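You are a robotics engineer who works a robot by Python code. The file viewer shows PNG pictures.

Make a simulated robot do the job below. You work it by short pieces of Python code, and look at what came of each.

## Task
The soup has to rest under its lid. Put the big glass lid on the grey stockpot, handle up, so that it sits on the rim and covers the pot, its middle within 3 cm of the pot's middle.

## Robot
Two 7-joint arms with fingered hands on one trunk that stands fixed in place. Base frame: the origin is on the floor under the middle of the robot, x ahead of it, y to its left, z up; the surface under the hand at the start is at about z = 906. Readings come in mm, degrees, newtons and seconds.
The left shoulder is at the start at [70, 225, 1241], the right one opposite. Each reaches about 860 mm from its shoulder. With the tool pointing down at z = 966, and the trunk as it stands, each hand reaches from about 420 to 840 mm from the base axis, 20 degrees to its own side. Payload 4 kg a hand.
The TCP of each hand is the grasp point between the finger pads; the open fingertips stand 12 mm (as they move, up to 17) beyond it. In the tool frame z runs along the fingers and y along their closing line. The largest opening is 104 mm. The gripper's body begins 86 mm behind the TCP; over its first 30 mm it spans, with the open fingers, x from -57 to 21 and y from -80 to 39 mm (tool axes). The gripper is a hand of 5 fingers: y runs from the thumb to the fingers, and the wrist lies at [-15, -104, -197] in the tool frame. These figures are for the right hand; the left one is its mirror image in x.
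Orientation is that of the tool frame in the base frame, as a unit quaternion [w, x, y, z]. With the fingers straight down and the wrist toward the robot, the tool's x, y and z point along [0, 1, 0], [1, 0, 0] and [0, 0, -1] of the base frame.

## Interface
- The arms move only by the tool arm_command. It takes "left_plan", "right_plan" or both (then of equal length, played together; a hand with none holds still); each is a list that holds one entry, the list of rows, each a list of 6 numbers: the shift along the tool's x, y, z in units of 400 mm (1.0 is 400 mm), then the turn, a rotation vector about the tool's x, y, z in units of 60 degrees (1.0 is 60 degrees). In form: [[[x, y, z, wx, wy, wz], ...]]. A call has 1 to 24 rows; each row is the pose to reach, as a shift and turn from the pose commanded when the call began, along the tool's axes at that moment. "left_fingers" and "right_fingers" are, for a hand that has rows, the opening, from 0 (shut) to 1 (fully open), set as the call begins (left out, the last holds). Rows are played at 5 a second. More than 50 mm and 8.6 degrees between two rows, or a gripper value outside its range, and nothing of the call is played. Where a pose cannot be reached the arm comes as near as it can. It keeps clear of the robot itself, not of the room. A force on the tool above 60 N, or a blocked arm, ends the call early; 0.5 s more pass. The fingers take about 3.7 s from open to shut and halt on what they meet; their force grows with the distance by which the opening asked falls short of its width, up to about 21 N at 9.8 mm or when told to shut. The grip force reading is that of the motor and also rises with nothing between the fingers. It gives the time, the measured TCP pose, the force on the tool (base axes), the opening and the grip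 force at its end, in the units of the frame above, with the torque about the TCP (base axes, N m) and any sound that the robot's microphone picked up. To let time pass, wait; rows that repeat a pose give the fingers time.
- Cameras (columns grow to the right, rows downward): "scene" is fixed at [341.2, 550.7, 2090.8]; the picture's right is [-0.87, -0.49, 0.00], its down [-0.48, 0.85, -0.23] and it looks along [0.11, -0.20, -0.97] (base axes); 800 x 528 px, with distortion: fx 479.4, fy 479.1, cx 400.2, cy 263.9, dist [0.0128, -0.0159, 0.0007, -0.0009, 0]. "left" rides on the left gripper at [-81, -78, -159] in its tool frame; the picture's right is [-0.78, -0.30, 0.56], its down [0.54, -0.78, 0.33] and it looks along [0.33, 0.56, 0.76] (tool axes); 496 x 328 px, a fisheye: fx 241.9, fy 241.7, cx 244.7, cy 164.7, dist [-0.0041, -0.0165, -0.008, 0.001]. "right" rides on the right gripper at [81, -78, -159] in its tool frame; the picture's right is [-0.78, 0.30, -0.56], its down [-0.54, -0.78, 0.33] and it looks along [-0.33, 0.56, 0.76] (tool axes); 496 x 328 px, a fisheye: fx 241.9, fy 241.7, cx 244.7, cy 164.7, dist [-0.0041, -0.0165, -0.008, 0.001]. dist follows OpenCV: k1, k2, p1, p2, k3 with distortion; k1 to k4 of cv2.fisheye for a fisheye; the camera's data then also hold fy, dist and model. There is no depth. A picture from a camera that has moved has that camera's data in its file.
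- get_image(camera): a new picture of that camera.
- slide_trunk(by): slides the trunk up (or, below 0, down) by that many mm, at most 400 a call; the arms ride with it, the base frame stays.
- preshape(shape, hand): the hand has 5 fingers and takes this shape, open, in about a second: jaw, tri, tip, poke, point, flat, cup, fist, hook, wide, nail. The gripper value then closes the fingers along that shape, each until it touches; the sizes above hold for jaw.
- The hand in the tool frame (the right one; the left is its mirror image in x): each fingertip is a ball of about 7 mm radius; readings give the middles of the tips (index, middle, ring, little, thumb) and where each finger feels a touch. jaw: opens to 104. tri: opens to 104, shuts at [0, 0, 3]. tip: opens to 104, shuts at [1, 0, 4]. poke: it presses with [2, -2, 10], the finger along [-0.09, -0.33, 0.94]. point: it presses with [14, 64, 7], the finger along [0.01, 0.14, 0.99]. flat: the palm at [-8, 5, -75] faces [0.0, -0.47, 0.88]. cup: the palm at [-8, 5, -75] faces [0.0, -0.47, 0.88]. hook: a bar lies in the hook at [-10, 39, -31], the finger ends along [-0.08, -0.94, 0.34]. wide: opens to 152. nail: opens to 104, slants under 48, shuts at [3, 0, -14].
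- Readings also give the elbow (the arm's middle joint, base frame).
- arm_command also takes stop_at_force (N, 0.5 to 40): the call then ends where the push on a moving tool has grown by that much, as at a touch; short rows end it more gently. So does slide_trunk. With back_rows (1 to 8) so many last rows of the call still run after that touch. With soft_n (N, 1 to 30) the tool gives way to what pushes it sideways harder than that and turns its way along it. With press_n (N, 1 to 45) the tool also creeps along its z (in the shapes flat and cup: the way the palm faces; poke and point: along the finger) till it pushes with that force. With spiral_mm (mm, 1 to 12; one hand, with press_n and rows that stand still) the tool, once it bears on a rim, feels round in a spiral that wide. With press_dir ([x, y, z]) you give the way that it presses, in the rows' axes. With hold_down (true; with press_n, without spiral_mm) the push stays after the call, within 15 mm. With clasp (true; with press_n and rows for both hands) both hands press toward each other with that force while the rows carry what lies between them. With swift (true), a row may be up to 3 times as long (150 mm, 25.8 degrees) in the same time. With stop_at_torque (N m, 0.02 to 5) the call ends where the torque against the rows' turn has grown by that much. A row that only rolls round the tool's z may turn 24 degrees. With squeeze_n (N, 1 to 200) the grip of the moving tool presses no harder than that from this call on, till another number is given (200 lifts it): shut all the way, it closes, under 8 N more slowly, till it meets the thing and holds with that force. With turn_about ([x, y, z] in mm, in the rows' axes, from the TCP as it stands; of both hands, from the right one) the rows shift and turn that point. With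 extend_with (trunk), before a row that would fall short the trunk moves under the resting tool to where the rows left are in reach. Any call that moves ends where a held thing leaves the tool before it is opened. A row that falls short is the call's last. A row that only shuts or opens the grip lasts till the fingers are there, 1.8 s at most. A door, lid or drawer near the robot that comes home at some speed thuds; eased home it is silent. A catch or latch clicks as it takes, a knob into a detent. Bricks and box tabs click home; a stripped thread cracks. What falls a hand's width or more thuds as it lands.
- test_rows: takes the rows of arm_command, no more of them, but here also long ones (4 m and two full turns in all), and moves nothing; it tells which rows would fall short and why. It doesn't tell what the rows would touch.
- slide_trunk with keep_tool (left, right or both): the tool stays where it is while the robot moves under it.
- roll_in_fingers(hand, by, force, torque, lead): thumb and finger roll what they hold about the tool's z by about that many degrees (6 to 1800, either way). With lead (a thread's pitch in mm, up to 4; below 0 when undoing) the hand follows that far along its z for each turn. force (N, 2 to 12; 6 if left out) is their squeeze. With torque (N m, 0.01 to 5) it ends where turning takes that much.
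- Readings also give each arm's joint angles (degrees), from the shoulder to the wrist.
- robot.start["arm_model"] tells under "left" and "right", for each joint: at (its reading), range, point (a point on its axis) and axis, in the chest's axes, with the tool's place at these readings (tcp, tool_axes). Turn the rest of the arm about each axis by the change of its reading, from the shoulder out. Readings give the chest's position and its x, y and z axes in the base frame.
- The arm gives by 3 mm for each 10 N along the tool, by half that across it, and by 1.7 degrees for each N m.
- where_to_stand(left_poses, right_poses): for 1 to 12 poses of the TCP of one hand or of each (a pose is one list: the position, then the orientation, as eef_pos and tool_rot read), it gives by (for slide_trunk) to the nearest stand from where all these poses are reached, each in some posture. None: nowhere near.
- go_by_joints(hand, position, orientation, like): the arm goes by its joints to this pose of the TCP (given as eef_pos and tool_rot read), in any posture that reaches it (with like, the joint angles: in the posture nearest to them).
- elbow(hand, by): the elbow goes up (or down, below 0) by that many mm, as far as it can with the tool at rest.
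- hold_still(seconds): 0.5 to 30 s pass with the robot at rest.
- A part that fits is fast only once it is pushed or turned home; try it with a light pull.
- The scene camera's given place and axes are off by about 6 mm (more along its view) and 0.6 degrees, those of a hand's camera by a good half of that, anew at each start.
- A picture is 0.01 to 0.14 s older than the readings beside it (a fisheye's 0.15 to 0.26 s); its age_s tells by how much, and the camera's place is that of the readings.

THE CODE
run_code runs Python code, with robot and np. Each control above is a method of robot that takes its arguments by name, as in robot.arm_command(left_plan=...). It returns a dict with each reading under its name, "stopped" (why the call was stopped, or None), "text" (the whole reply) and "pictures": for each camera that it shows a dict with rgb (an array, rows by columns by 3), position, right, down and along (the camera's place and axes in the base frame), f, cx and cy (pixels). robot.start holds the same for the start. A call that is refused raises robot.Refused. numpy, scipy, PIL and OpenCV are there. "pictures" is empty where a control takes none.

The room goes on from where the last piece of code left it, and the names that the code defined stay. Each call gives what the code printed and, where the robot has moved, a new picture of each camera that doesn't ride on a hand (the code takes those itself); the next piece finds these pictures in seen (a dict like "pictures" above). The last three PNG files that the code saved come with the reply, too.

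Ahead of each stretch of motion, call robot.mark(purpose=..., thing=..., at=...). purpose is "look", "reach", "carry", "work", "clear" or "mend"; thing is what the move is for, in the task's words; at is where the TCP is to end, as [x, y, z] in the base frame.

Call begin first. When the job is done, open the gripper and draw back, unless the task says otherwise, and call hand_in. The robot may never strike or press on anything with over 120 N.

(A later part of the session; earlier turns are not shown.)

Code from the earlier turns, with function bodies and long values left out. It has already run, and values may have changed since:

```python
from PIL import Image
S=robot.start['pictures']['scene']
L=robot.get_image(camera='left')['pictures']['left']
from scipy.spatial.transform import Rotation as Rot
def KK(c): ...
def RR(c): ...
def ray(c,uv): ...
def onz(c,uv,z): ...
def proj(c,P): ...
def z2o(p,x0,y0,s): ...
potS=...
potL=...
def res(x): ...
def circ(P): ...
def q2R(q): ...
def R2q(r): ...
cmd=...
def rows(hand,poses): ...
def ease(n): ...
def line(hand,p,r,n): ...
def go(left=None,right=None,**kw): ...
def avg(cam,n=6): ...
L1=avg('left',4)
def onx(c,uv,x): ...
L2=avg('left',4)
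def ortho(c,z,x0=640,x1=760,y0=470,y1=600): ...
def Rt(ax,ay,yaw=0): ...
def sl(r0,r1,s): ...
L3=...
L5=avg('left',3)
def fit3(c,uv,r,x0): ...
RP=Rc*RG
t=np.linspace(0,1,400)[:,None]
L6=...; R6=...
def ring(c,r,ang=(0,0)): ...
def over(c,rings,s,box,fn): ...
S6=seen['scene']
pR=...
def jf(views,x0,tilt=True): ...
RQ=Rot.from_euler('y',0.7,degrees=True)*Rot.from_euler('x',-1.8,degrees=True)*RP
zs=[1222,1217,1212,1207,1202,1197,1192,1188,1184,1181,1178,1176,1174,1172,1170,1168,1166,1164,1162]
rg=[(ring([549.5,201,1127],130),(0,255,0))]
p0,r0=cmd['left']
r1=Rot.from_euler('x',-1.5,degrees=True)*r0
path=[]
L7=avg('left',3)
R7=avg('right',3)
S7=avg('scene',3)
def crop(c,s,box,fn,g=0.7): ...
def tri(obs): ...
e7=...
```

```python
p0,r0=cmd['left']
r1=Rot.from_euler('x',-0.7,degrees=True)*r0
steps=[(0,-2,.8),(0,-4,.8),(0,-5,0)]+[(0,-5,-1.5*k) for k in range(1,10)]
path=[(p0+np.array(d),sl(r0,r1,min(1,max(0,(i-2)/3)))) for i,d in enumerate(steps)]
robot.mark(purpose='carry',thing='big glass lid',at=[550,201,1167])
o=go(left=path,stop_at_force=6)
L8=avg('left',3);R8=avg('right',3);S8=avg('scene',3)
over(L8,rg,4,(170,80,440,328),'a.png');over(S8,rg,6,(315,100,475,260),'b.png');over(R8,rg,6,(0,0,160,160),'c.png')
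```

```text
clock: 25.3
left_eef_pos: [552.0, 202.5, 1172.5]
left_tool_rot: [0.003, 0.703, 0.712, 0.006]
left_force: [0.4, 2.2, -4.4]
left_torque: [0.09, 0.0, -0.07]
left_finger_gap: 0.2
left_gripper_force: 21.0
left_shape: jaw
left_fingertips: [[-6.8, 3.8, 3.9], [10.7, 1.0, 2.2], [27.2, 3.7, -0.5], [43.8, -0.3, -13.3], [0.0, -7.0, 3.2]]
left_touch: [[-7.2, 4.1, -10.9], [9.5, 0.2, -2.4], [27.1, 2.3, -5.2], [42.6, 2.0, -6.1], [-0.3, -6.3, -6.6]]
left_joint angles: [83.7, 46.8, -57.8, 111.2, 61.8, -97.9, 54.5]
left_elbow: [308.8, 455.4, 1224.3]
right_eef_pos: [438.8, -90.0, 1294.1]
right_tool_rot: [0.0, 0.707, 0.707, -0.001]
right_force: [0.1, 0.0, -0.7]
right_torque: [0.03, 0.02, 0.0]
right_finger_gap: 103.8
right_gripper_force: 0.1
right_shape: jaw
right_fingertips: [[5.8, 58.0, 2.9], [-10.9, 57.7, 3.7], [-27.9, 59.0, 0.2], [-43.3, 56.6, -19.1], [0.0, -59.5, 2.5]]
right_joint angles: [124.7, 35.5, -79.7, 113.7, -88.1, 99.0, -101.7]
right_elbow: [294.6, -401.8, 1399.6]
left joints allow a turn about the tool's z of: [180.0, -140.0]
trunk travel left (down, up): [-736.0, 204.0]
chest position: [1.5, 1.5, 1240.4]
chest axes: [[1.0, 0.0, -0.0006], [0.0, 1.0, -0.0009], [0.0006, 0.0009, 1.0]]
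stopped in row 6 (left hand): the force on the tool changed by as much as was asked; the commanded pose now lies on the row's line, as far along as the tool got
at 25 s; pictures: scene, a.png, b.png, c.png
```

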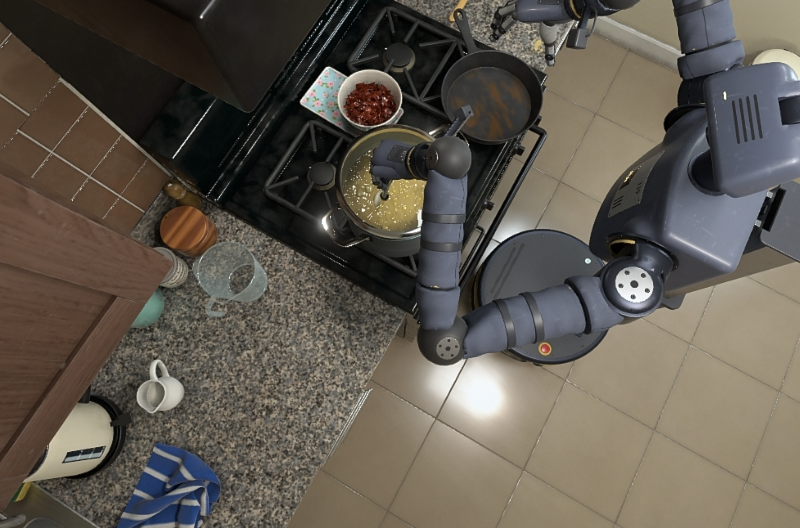

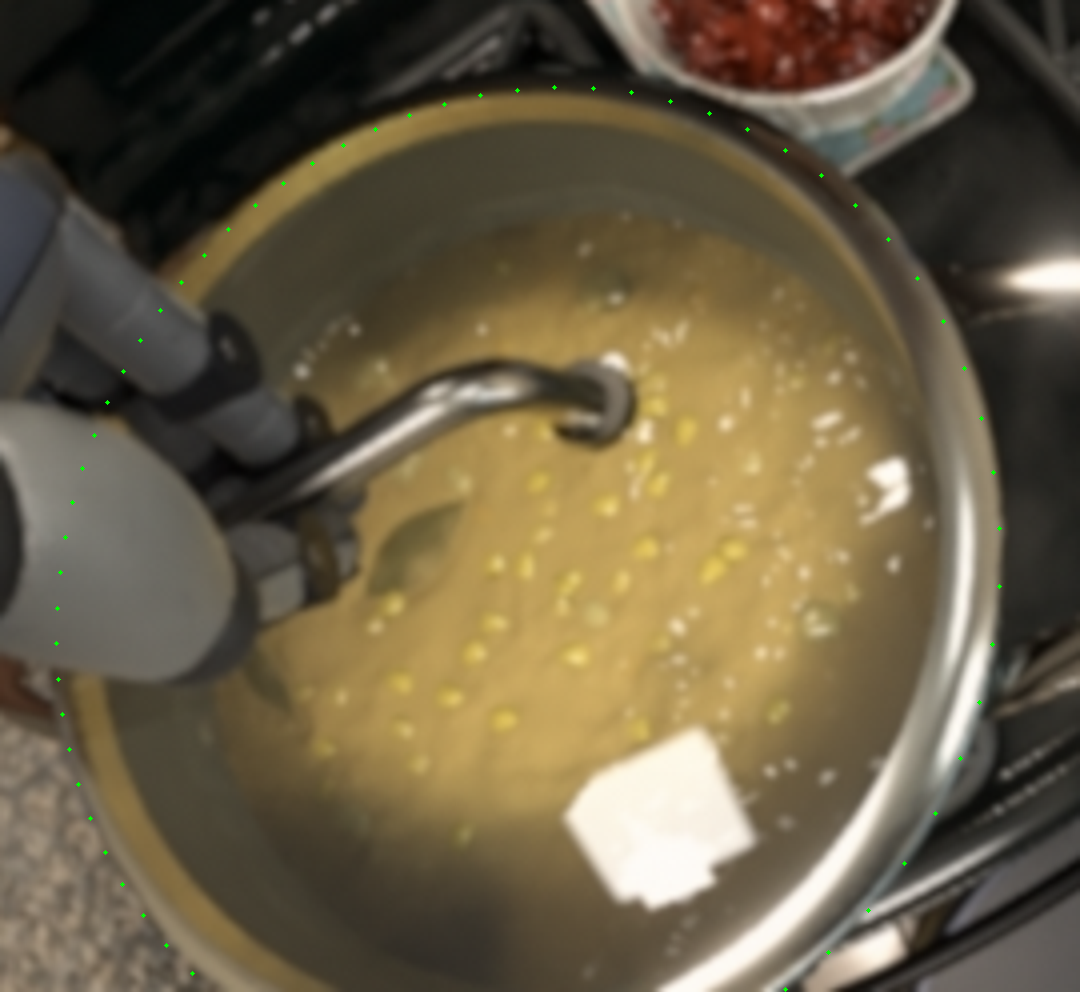

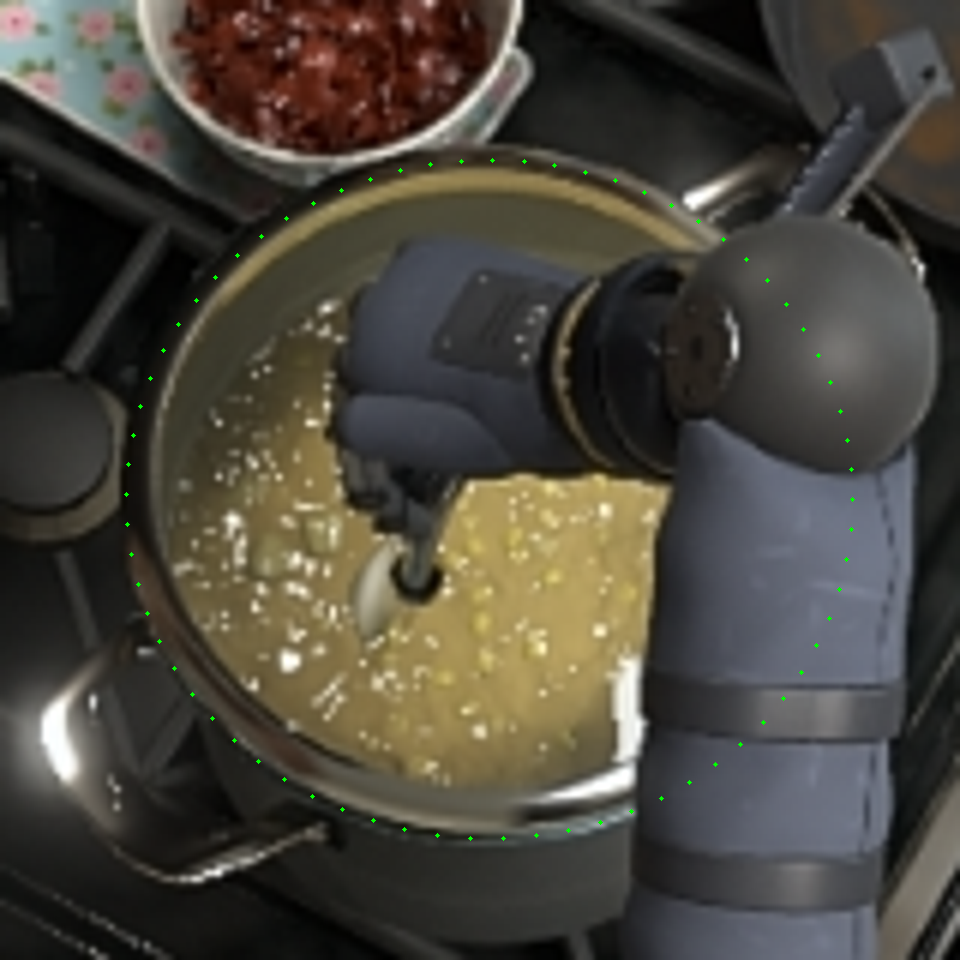

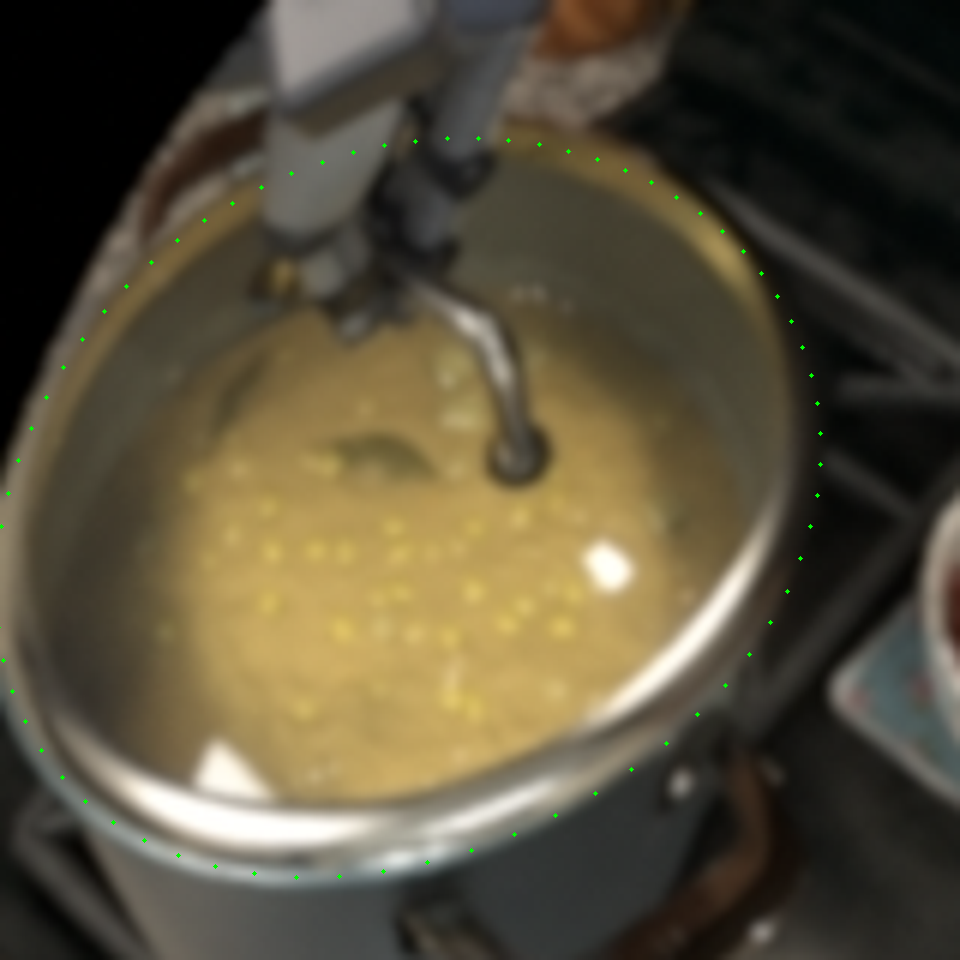

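```python
bL8=z2o([(200,308),(300,200),(420,140),(550,120),(660,135),(760,182),(105,690),(135,810),(220,922),(320,985)],170,80,4)
bS8=z2o([(200,325),(260,258),(350,208),(470,189),(580,205),(660,245)],315,100,6)
bR8=z2o([(530,166),(620,197),(700,255),(760,340),(250,205),(150,290),(75,390)],0,0,6)
bL6=z2o([(207,305),(300,205),(420,140),(550,117),(660,130),(760,178),(122,690),(150,810),(235,922),(335,985)],170,80,4)
bS6=z2o([(178,280),(240,205),(340,148),(470,122),(580,137),(650,165)],315,100,6)
bR6=z2o([(600,52),(680,92),(760,170)],0,0,6)
print('hover',jf([(L6,bL6),(S6,bS6),(R6,bR6)],[550,200,1170]),fit3(L6,bL6,122,[550,200,1170]))
print('now',jf([(L8,bL8),(S8,bS8),(R8,bR8)],[550,200,1120]),fit3(L8,bL8,122,[550,200,1120]))
e8=z2o([(158,272),(290,150),(530,68),(680,88),(800,150),(900,240),(975,385),(1003,560),(978,725),(910,860),(805,962),(57,690),(90,810),(190,950)],170,80,4)
print('outer',fit3(L8,e8,132,[550,203,1128]))
for A,Bc,box in((L1,L5,(560,700,520,560)),(L1,L3,(690,760,620,760)),(L,L1,(450,620,470,550)),(L,L2,(450,620,470,560))):
    cs=[(round(np.corrcoef(ortho(A,z,*box).ravel(),ortho(Bc,z,*box).ravel())[0,1],2),z) for z in range(885,940)]
    print(max(cs))
```

```text
hover (array([ 552.2,  204.1, 1173.8,  118.4]), array([-0.6,  0.2]), np.float64(1.3)) (array([ 554.52859208,  207.839752  , 1166.70600446]), array([-0.85004648,  0.33763134]), np.float64(1.122371083358353))
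now (array([ 556.8,  195.8, 1119.7,  119.6]), array([ 1.2, -5. ]), np.float64(2.51)) (array([ 559.21400877,  204.35923746, 1115.53762327]), array([1.20849231, 1.65463038]), np.float64(0.9819570613883587))
outer (array([ 550.48897045,  199.8840861 , 1123.89785125]), array([-4.86364901, -0.98329354]), np.float64(0.5817138561540253))
(np.float64(0.55), 903)
(np.float64(0.48), 915)
(np.float64(0.76), 919)
(np.float64(0.31), 918)
at 25 s; pictures: none, as the robot has not moved
```

```python
robot.mark(purpose='clear',thing='big glass lid',at=[552,202,1172])
o=go(left=[cmd['left']],left_fingers=0.45)
L9=avg('left',3);R9=avg('right',3);S9=avg('scene',3)
over(L9,rg,4,(170,80,440,328),'a.png');over(S9,rg,6,(315,100,475,260),'b.png');over(R9,rg,6,(0,0,160,160),'c.png')
```

```text
clock: 27.6
left_eef_pos: [551.7, 200.4, 1171.3]
left_tool_rot: [0.002, 0.705, 0.709, 0.003]
left_force: [0.7, -0.6, 0.0]
left_mean force: [-0.06, 0.74, -0.76]
left_torque: [-0.01, 0.0, 0.02]
left_finger_gap: 47.0
left_gripper_force: 0.1
left_shape: jaw
left_fingertips: [[-5.2, 30.9, 3.7], [10.9, 31.9, 4.0], [27.1, 31.2, 0.3], [42.6, 33.0, -12.9], [-0.7, -31.2, 2.8]]
left_joint angles: [83.5, 46.8, -57.7, 110.8, 62.3, -97.6, 54.0]
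left_elbow: [306.0, 452.7, 1222.2]
right_eef_pos: [438.7, -90.0, 1295.5]
right_tool_rot: [-0.001, 0.707, 0.707, 0.0]
right_force: [-0.6, -1.0, -0.9]
right_mean force: [-0.23, -0.24, 0.12]
right_torque: [0.01, -0.01, 0.02]
right_finger_gap: 103.8
right_gripper_force: 0.0
right_shape: jaw
right_fingertips: [[5.8, 58.0, 2.9], [-10.9, 57.7, 3.7], [-27.9, 59.0, 0.2], [-43.3, 56.6, -19.1], [0.0, -59.5, 2.5]]
right_joint angles: [124.7, 35.5, -79.7, 113.6, -88.1, 99.0, -101.7]
right_elbow: [296.0, -400.4, 1402.9]
left joints allow a turn about the tool's z of: [180.0, -140.0]
trunk travel left (down, up): [-736.0, 204.0]
chest position: [1.9, 0.7, 1240.1]
chest axes: [[1.0, 0.0001, -0.0002], [-0.0001, 1.0, -0.0001], [0.0002, 0.0001, 1.0]]
at 28 s; pictures: scene, a.png, b.png, c.png
```

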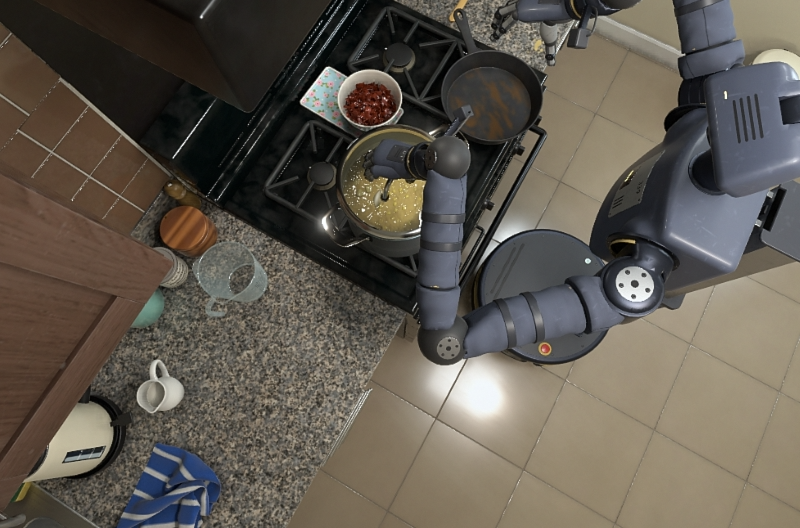

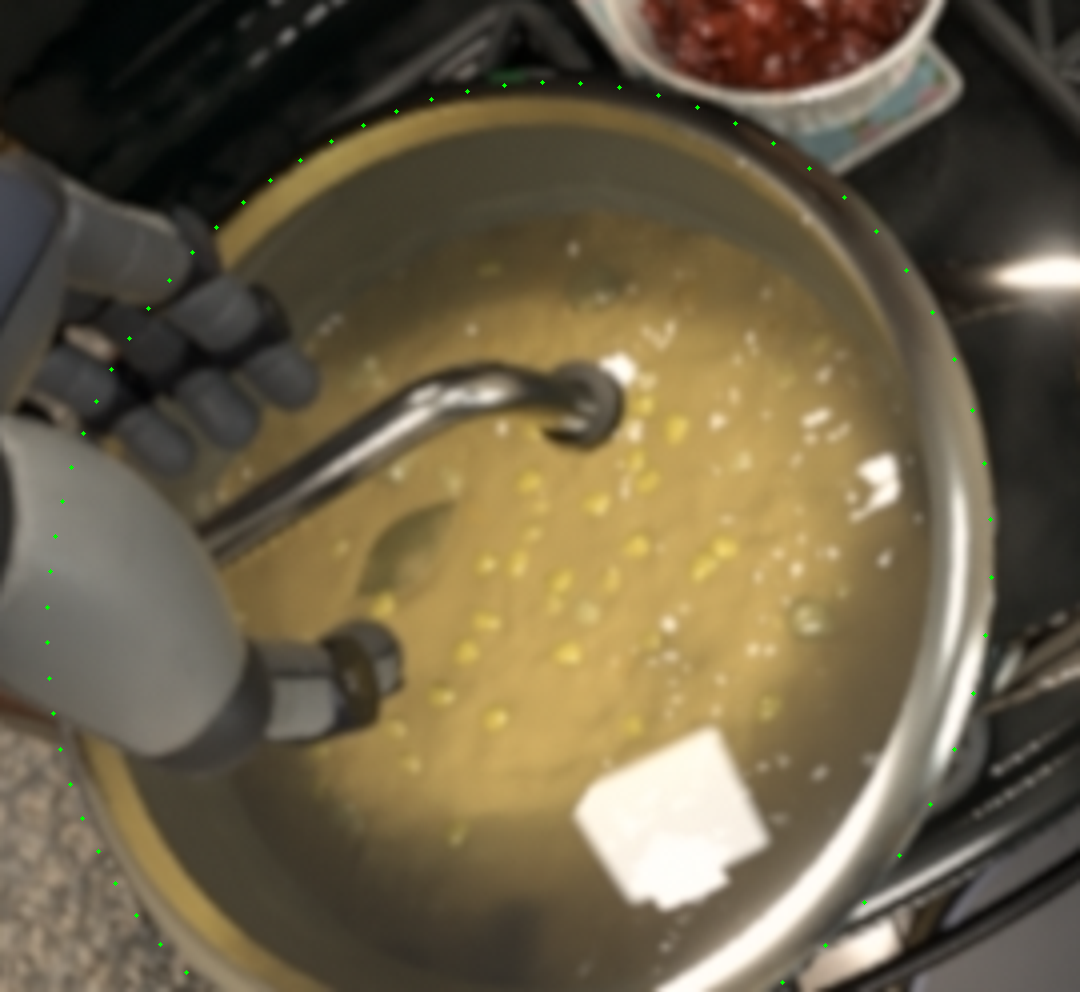

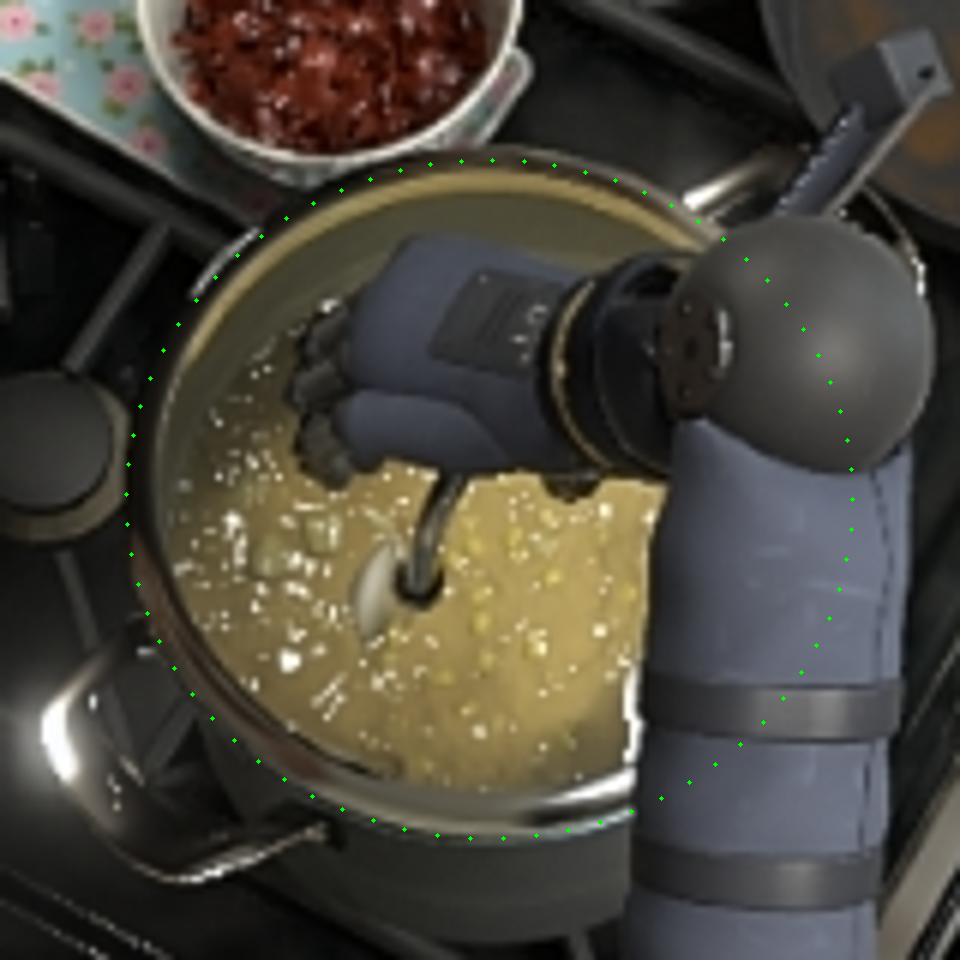

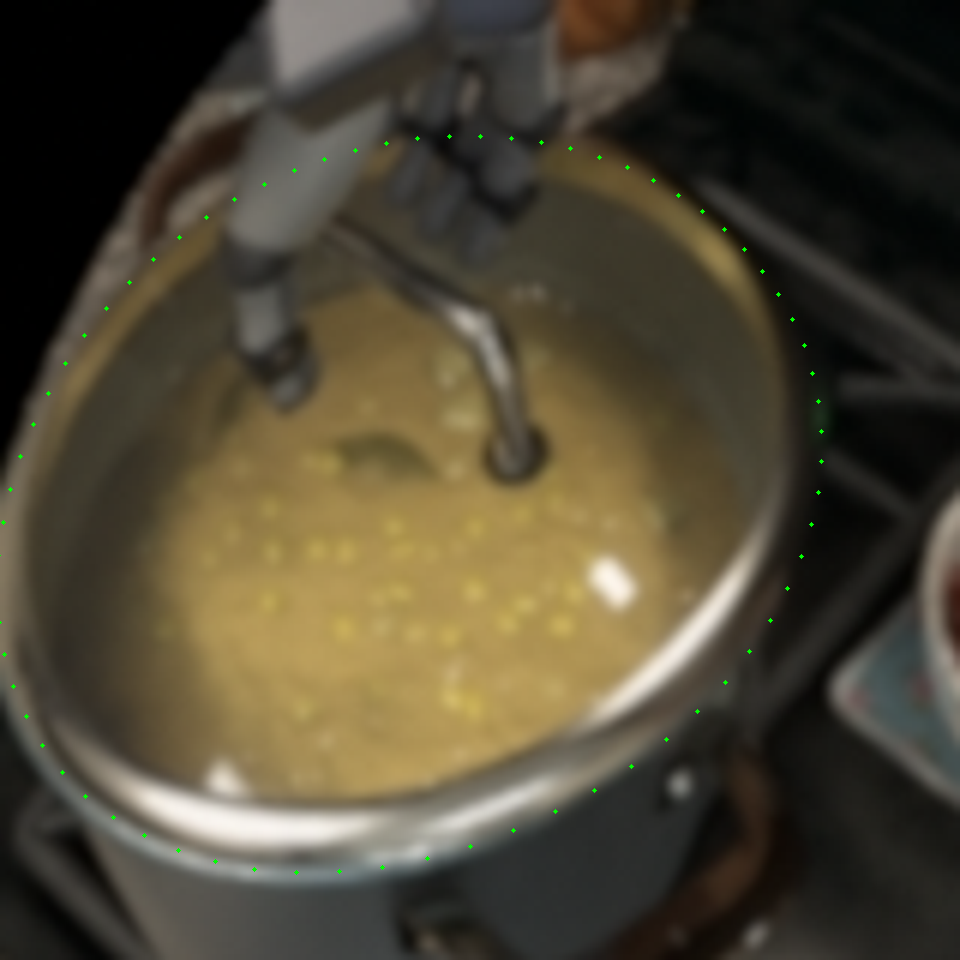

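```python
p0,r0=cmd['left']
B=np.array([p0,p0+[0,0,110],[480,270,1290],[360,380,1290]])
C=(1-t)**3*B[0]+3*t*(1-t)**2*B[1]+3*t*t*(1-t)*B[2]+t**3*B[3]
sC=np.r_[0,np.cumsum(np.linalg.norm(np.diff(C,axis=0),axis=1))]
path=[(np.array([np.interp(s*sC[-1],sC,C[:,k]) for k in range(3)]),r0) for s in ease(14)]
tt=robot.test_rows(left_plan=rows('left',path))['text'];print(tt)
if tt.startswith('every'):
    robot.mark(purpose='clear',thing='big glass lid',at=[360,380,1290])
    o=go(left=path,left_fingers=1.0)
    LA=avg('left',4);RA=avg('right',3);SA=avg('scene',3)
    crop(LA,5,(250,0,480,170),'a.png',0.8);over(SA,rg,6,(315,100,475,260),'b.png');crop(RA,6,(0,0,160,160),'c.png',0.8)
```

```text
every row is in reach
left fingertips at the last pose, as now bent (base frame): [[391.0, 374.0, 1285.0], [391.0, 391.0, 1285.0], [391.0, 407.0, 1289.0], [393.0, 422.0, 1302.0], [329.0, 380.0, 1285.0]]
clock: 30.9
left_eef_pos: [359.6, 380.9, 1289.1]
left_tool_rot: [0.005, 0.705, 0.71, 0.004]
left_force: [-0.9, -0.3, -0.2]
left_torque: [0.01, -0.02, -0.01]
left_finger_gap: 94.0
left_gripper_force: 0.0
left_shape: jaw
left_fingertips: [[-5.3, 58.1, 2.1], [11.3, 58.9, 3.5], [27.6, 60.2, -0.9], [42.6, 55.9, -17.6], [-0.9, -59.8, 1.0]]
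left_joint angles: [100.7, 85.8, -45.5, 121.4, 97.5, -106.0, 36.2]
left_elbow: [107.0, 552.3, 1261.5]
right_eef_pos: [438.8, -90.2, 1295.5]
right_tool_rot: [-0.001, 0.707, 0.707, 0.0]
right_force: [-0.1, 0.4, 0.2]
right_torque: [0.02, -0.02, -0.01]
right_finger_gap: 103.8
right_gripper_force: 0.0
right_shape: jaw
right_fingertips: [[5.8, 58.0, 2.9], [-10.9, 57.7, 3.7], [-27.9, 59.0, 0.2], [-43.3, 56.6, -19.1], [0.0, -59.5, 2.5]]
right_joint angles: [124.6, 35.5, -79.7, 113.7, -88.2, 99.0, -101.7]
right_elbow: [296.0, -400.4, 1402.9]
left joints allow a turn about the tool's z of: [90.0, -20.0]
trunk travel left (down, up): [-736.0, 204.0]
chest position: [2.0, 0.6, 1240.3]
chest axes: [[1.0, 0.0, -0.0003], [0.0, 1.0, 0.0], [0.0003, 0.0, 1.0]]
at 35 s; pictures: scene, a.png, b.png, c.png
```

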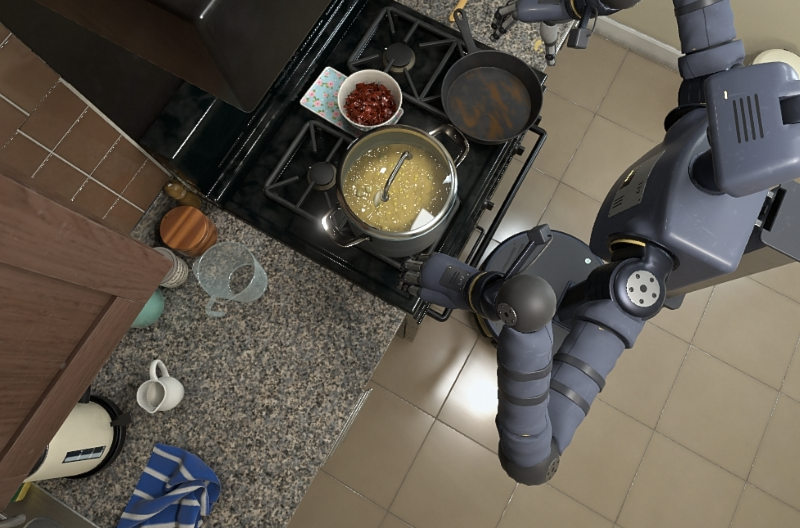

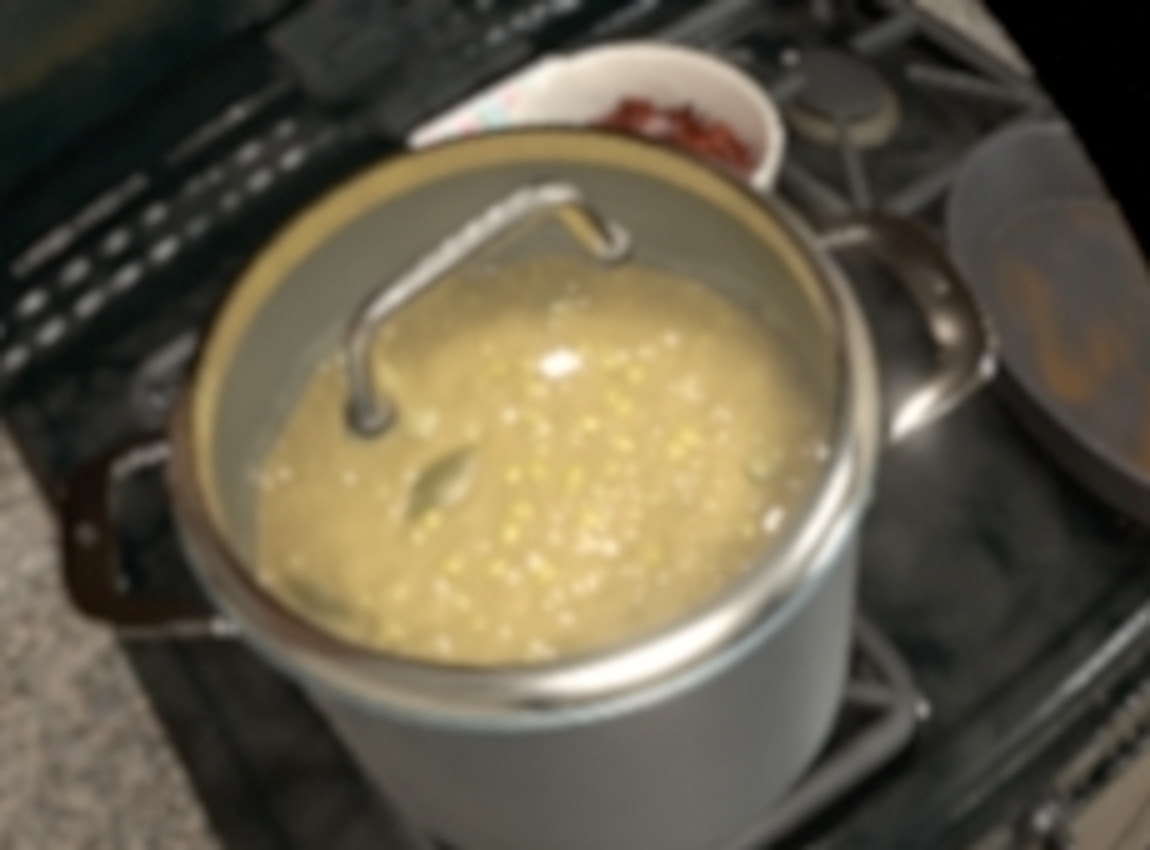

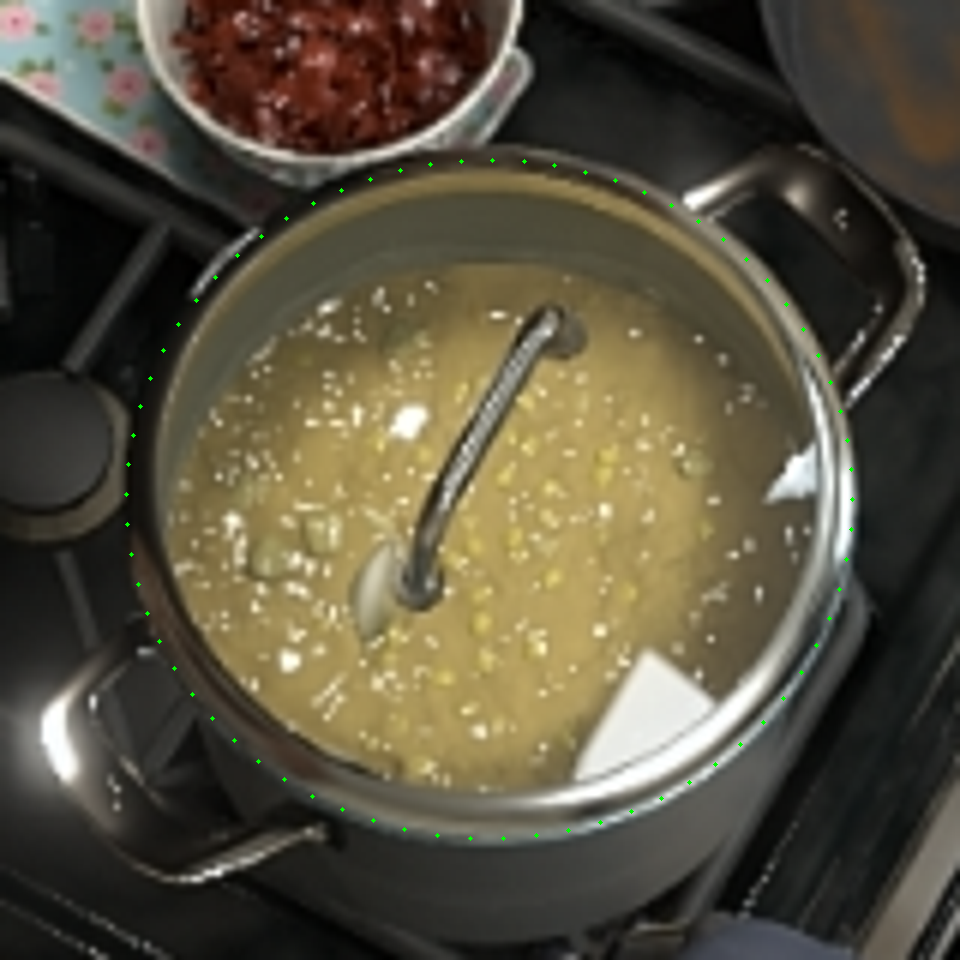

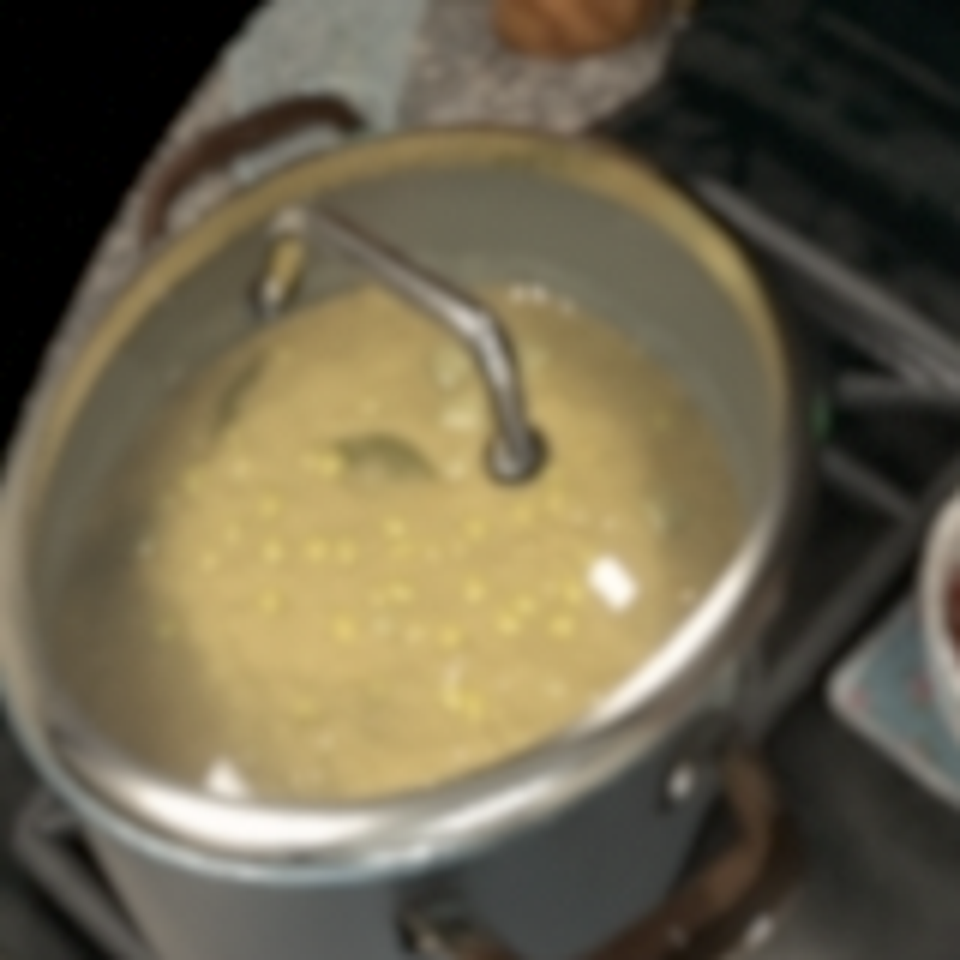

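```python
fa=tri([(LA,z2o([(608,243)],250,0,5)),(SA,z2o([(562,335)],315,100,6)),(RA,z2o([(516,456)],0,0,6))])
fb=tri([(LA,z2o([(371,415)],250,0,5)),(SA,z2o([(420,586)],315,100,6)),(RA,z2o([(273,292)],0,0,6))])
print(fa.round(1),fb.round(1),'middle',((fa+fb)/2).round(1))
aL=z2o([(168,450),(215,325),(310,205),(430,140),(560,122),(690,150),(800,225),(865,330),(878,430),(845,535),(750,640),(630,700),(500,715),(370,690),(250,620),(188,535)],250,0,5)
aS=z2o([(130,490),(192,295),(260,225),(380,162),(490,145),(610,162),(720,215),(810,315),(855,430),(850,560),(790,690),(680,785),(500,832),(370,812),(230,728),(150,610)],315,100,6)
aR=z2o([(480,122),(620,140),(730,210),(815,340),(825,460),(780,610),(660,745),(500,835),(320,865),(150,825),(30,700),(20,450),(130,275),(300,165)],0,0,6)
print('lid',jf([(LA,aL),(SA,aS),(RA,aR)],[550,200,1128]))
print('pot',jf([(L,potL),(S,potS),(R6,pR)],[550,200,1122]))
```

```text
[ 548.8  148.1 1154.7] [ 546.3  252.8 1152.5] middle [ 547.6  200.5 1153.6]
lid (array([ 549.1,  198.8, 1131.1,  129.7]), array([-1. ,  0.3]), np.float64(2.07))
pot (array([ 547.7,  201.1, 1123.7,  130.3]), array([ 0.2, -0.4]), np.float64(1.82))
at 35 s; pictures: none, as the robot has not moved
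```

Request:
hand_in()

```text
Handed in.
```

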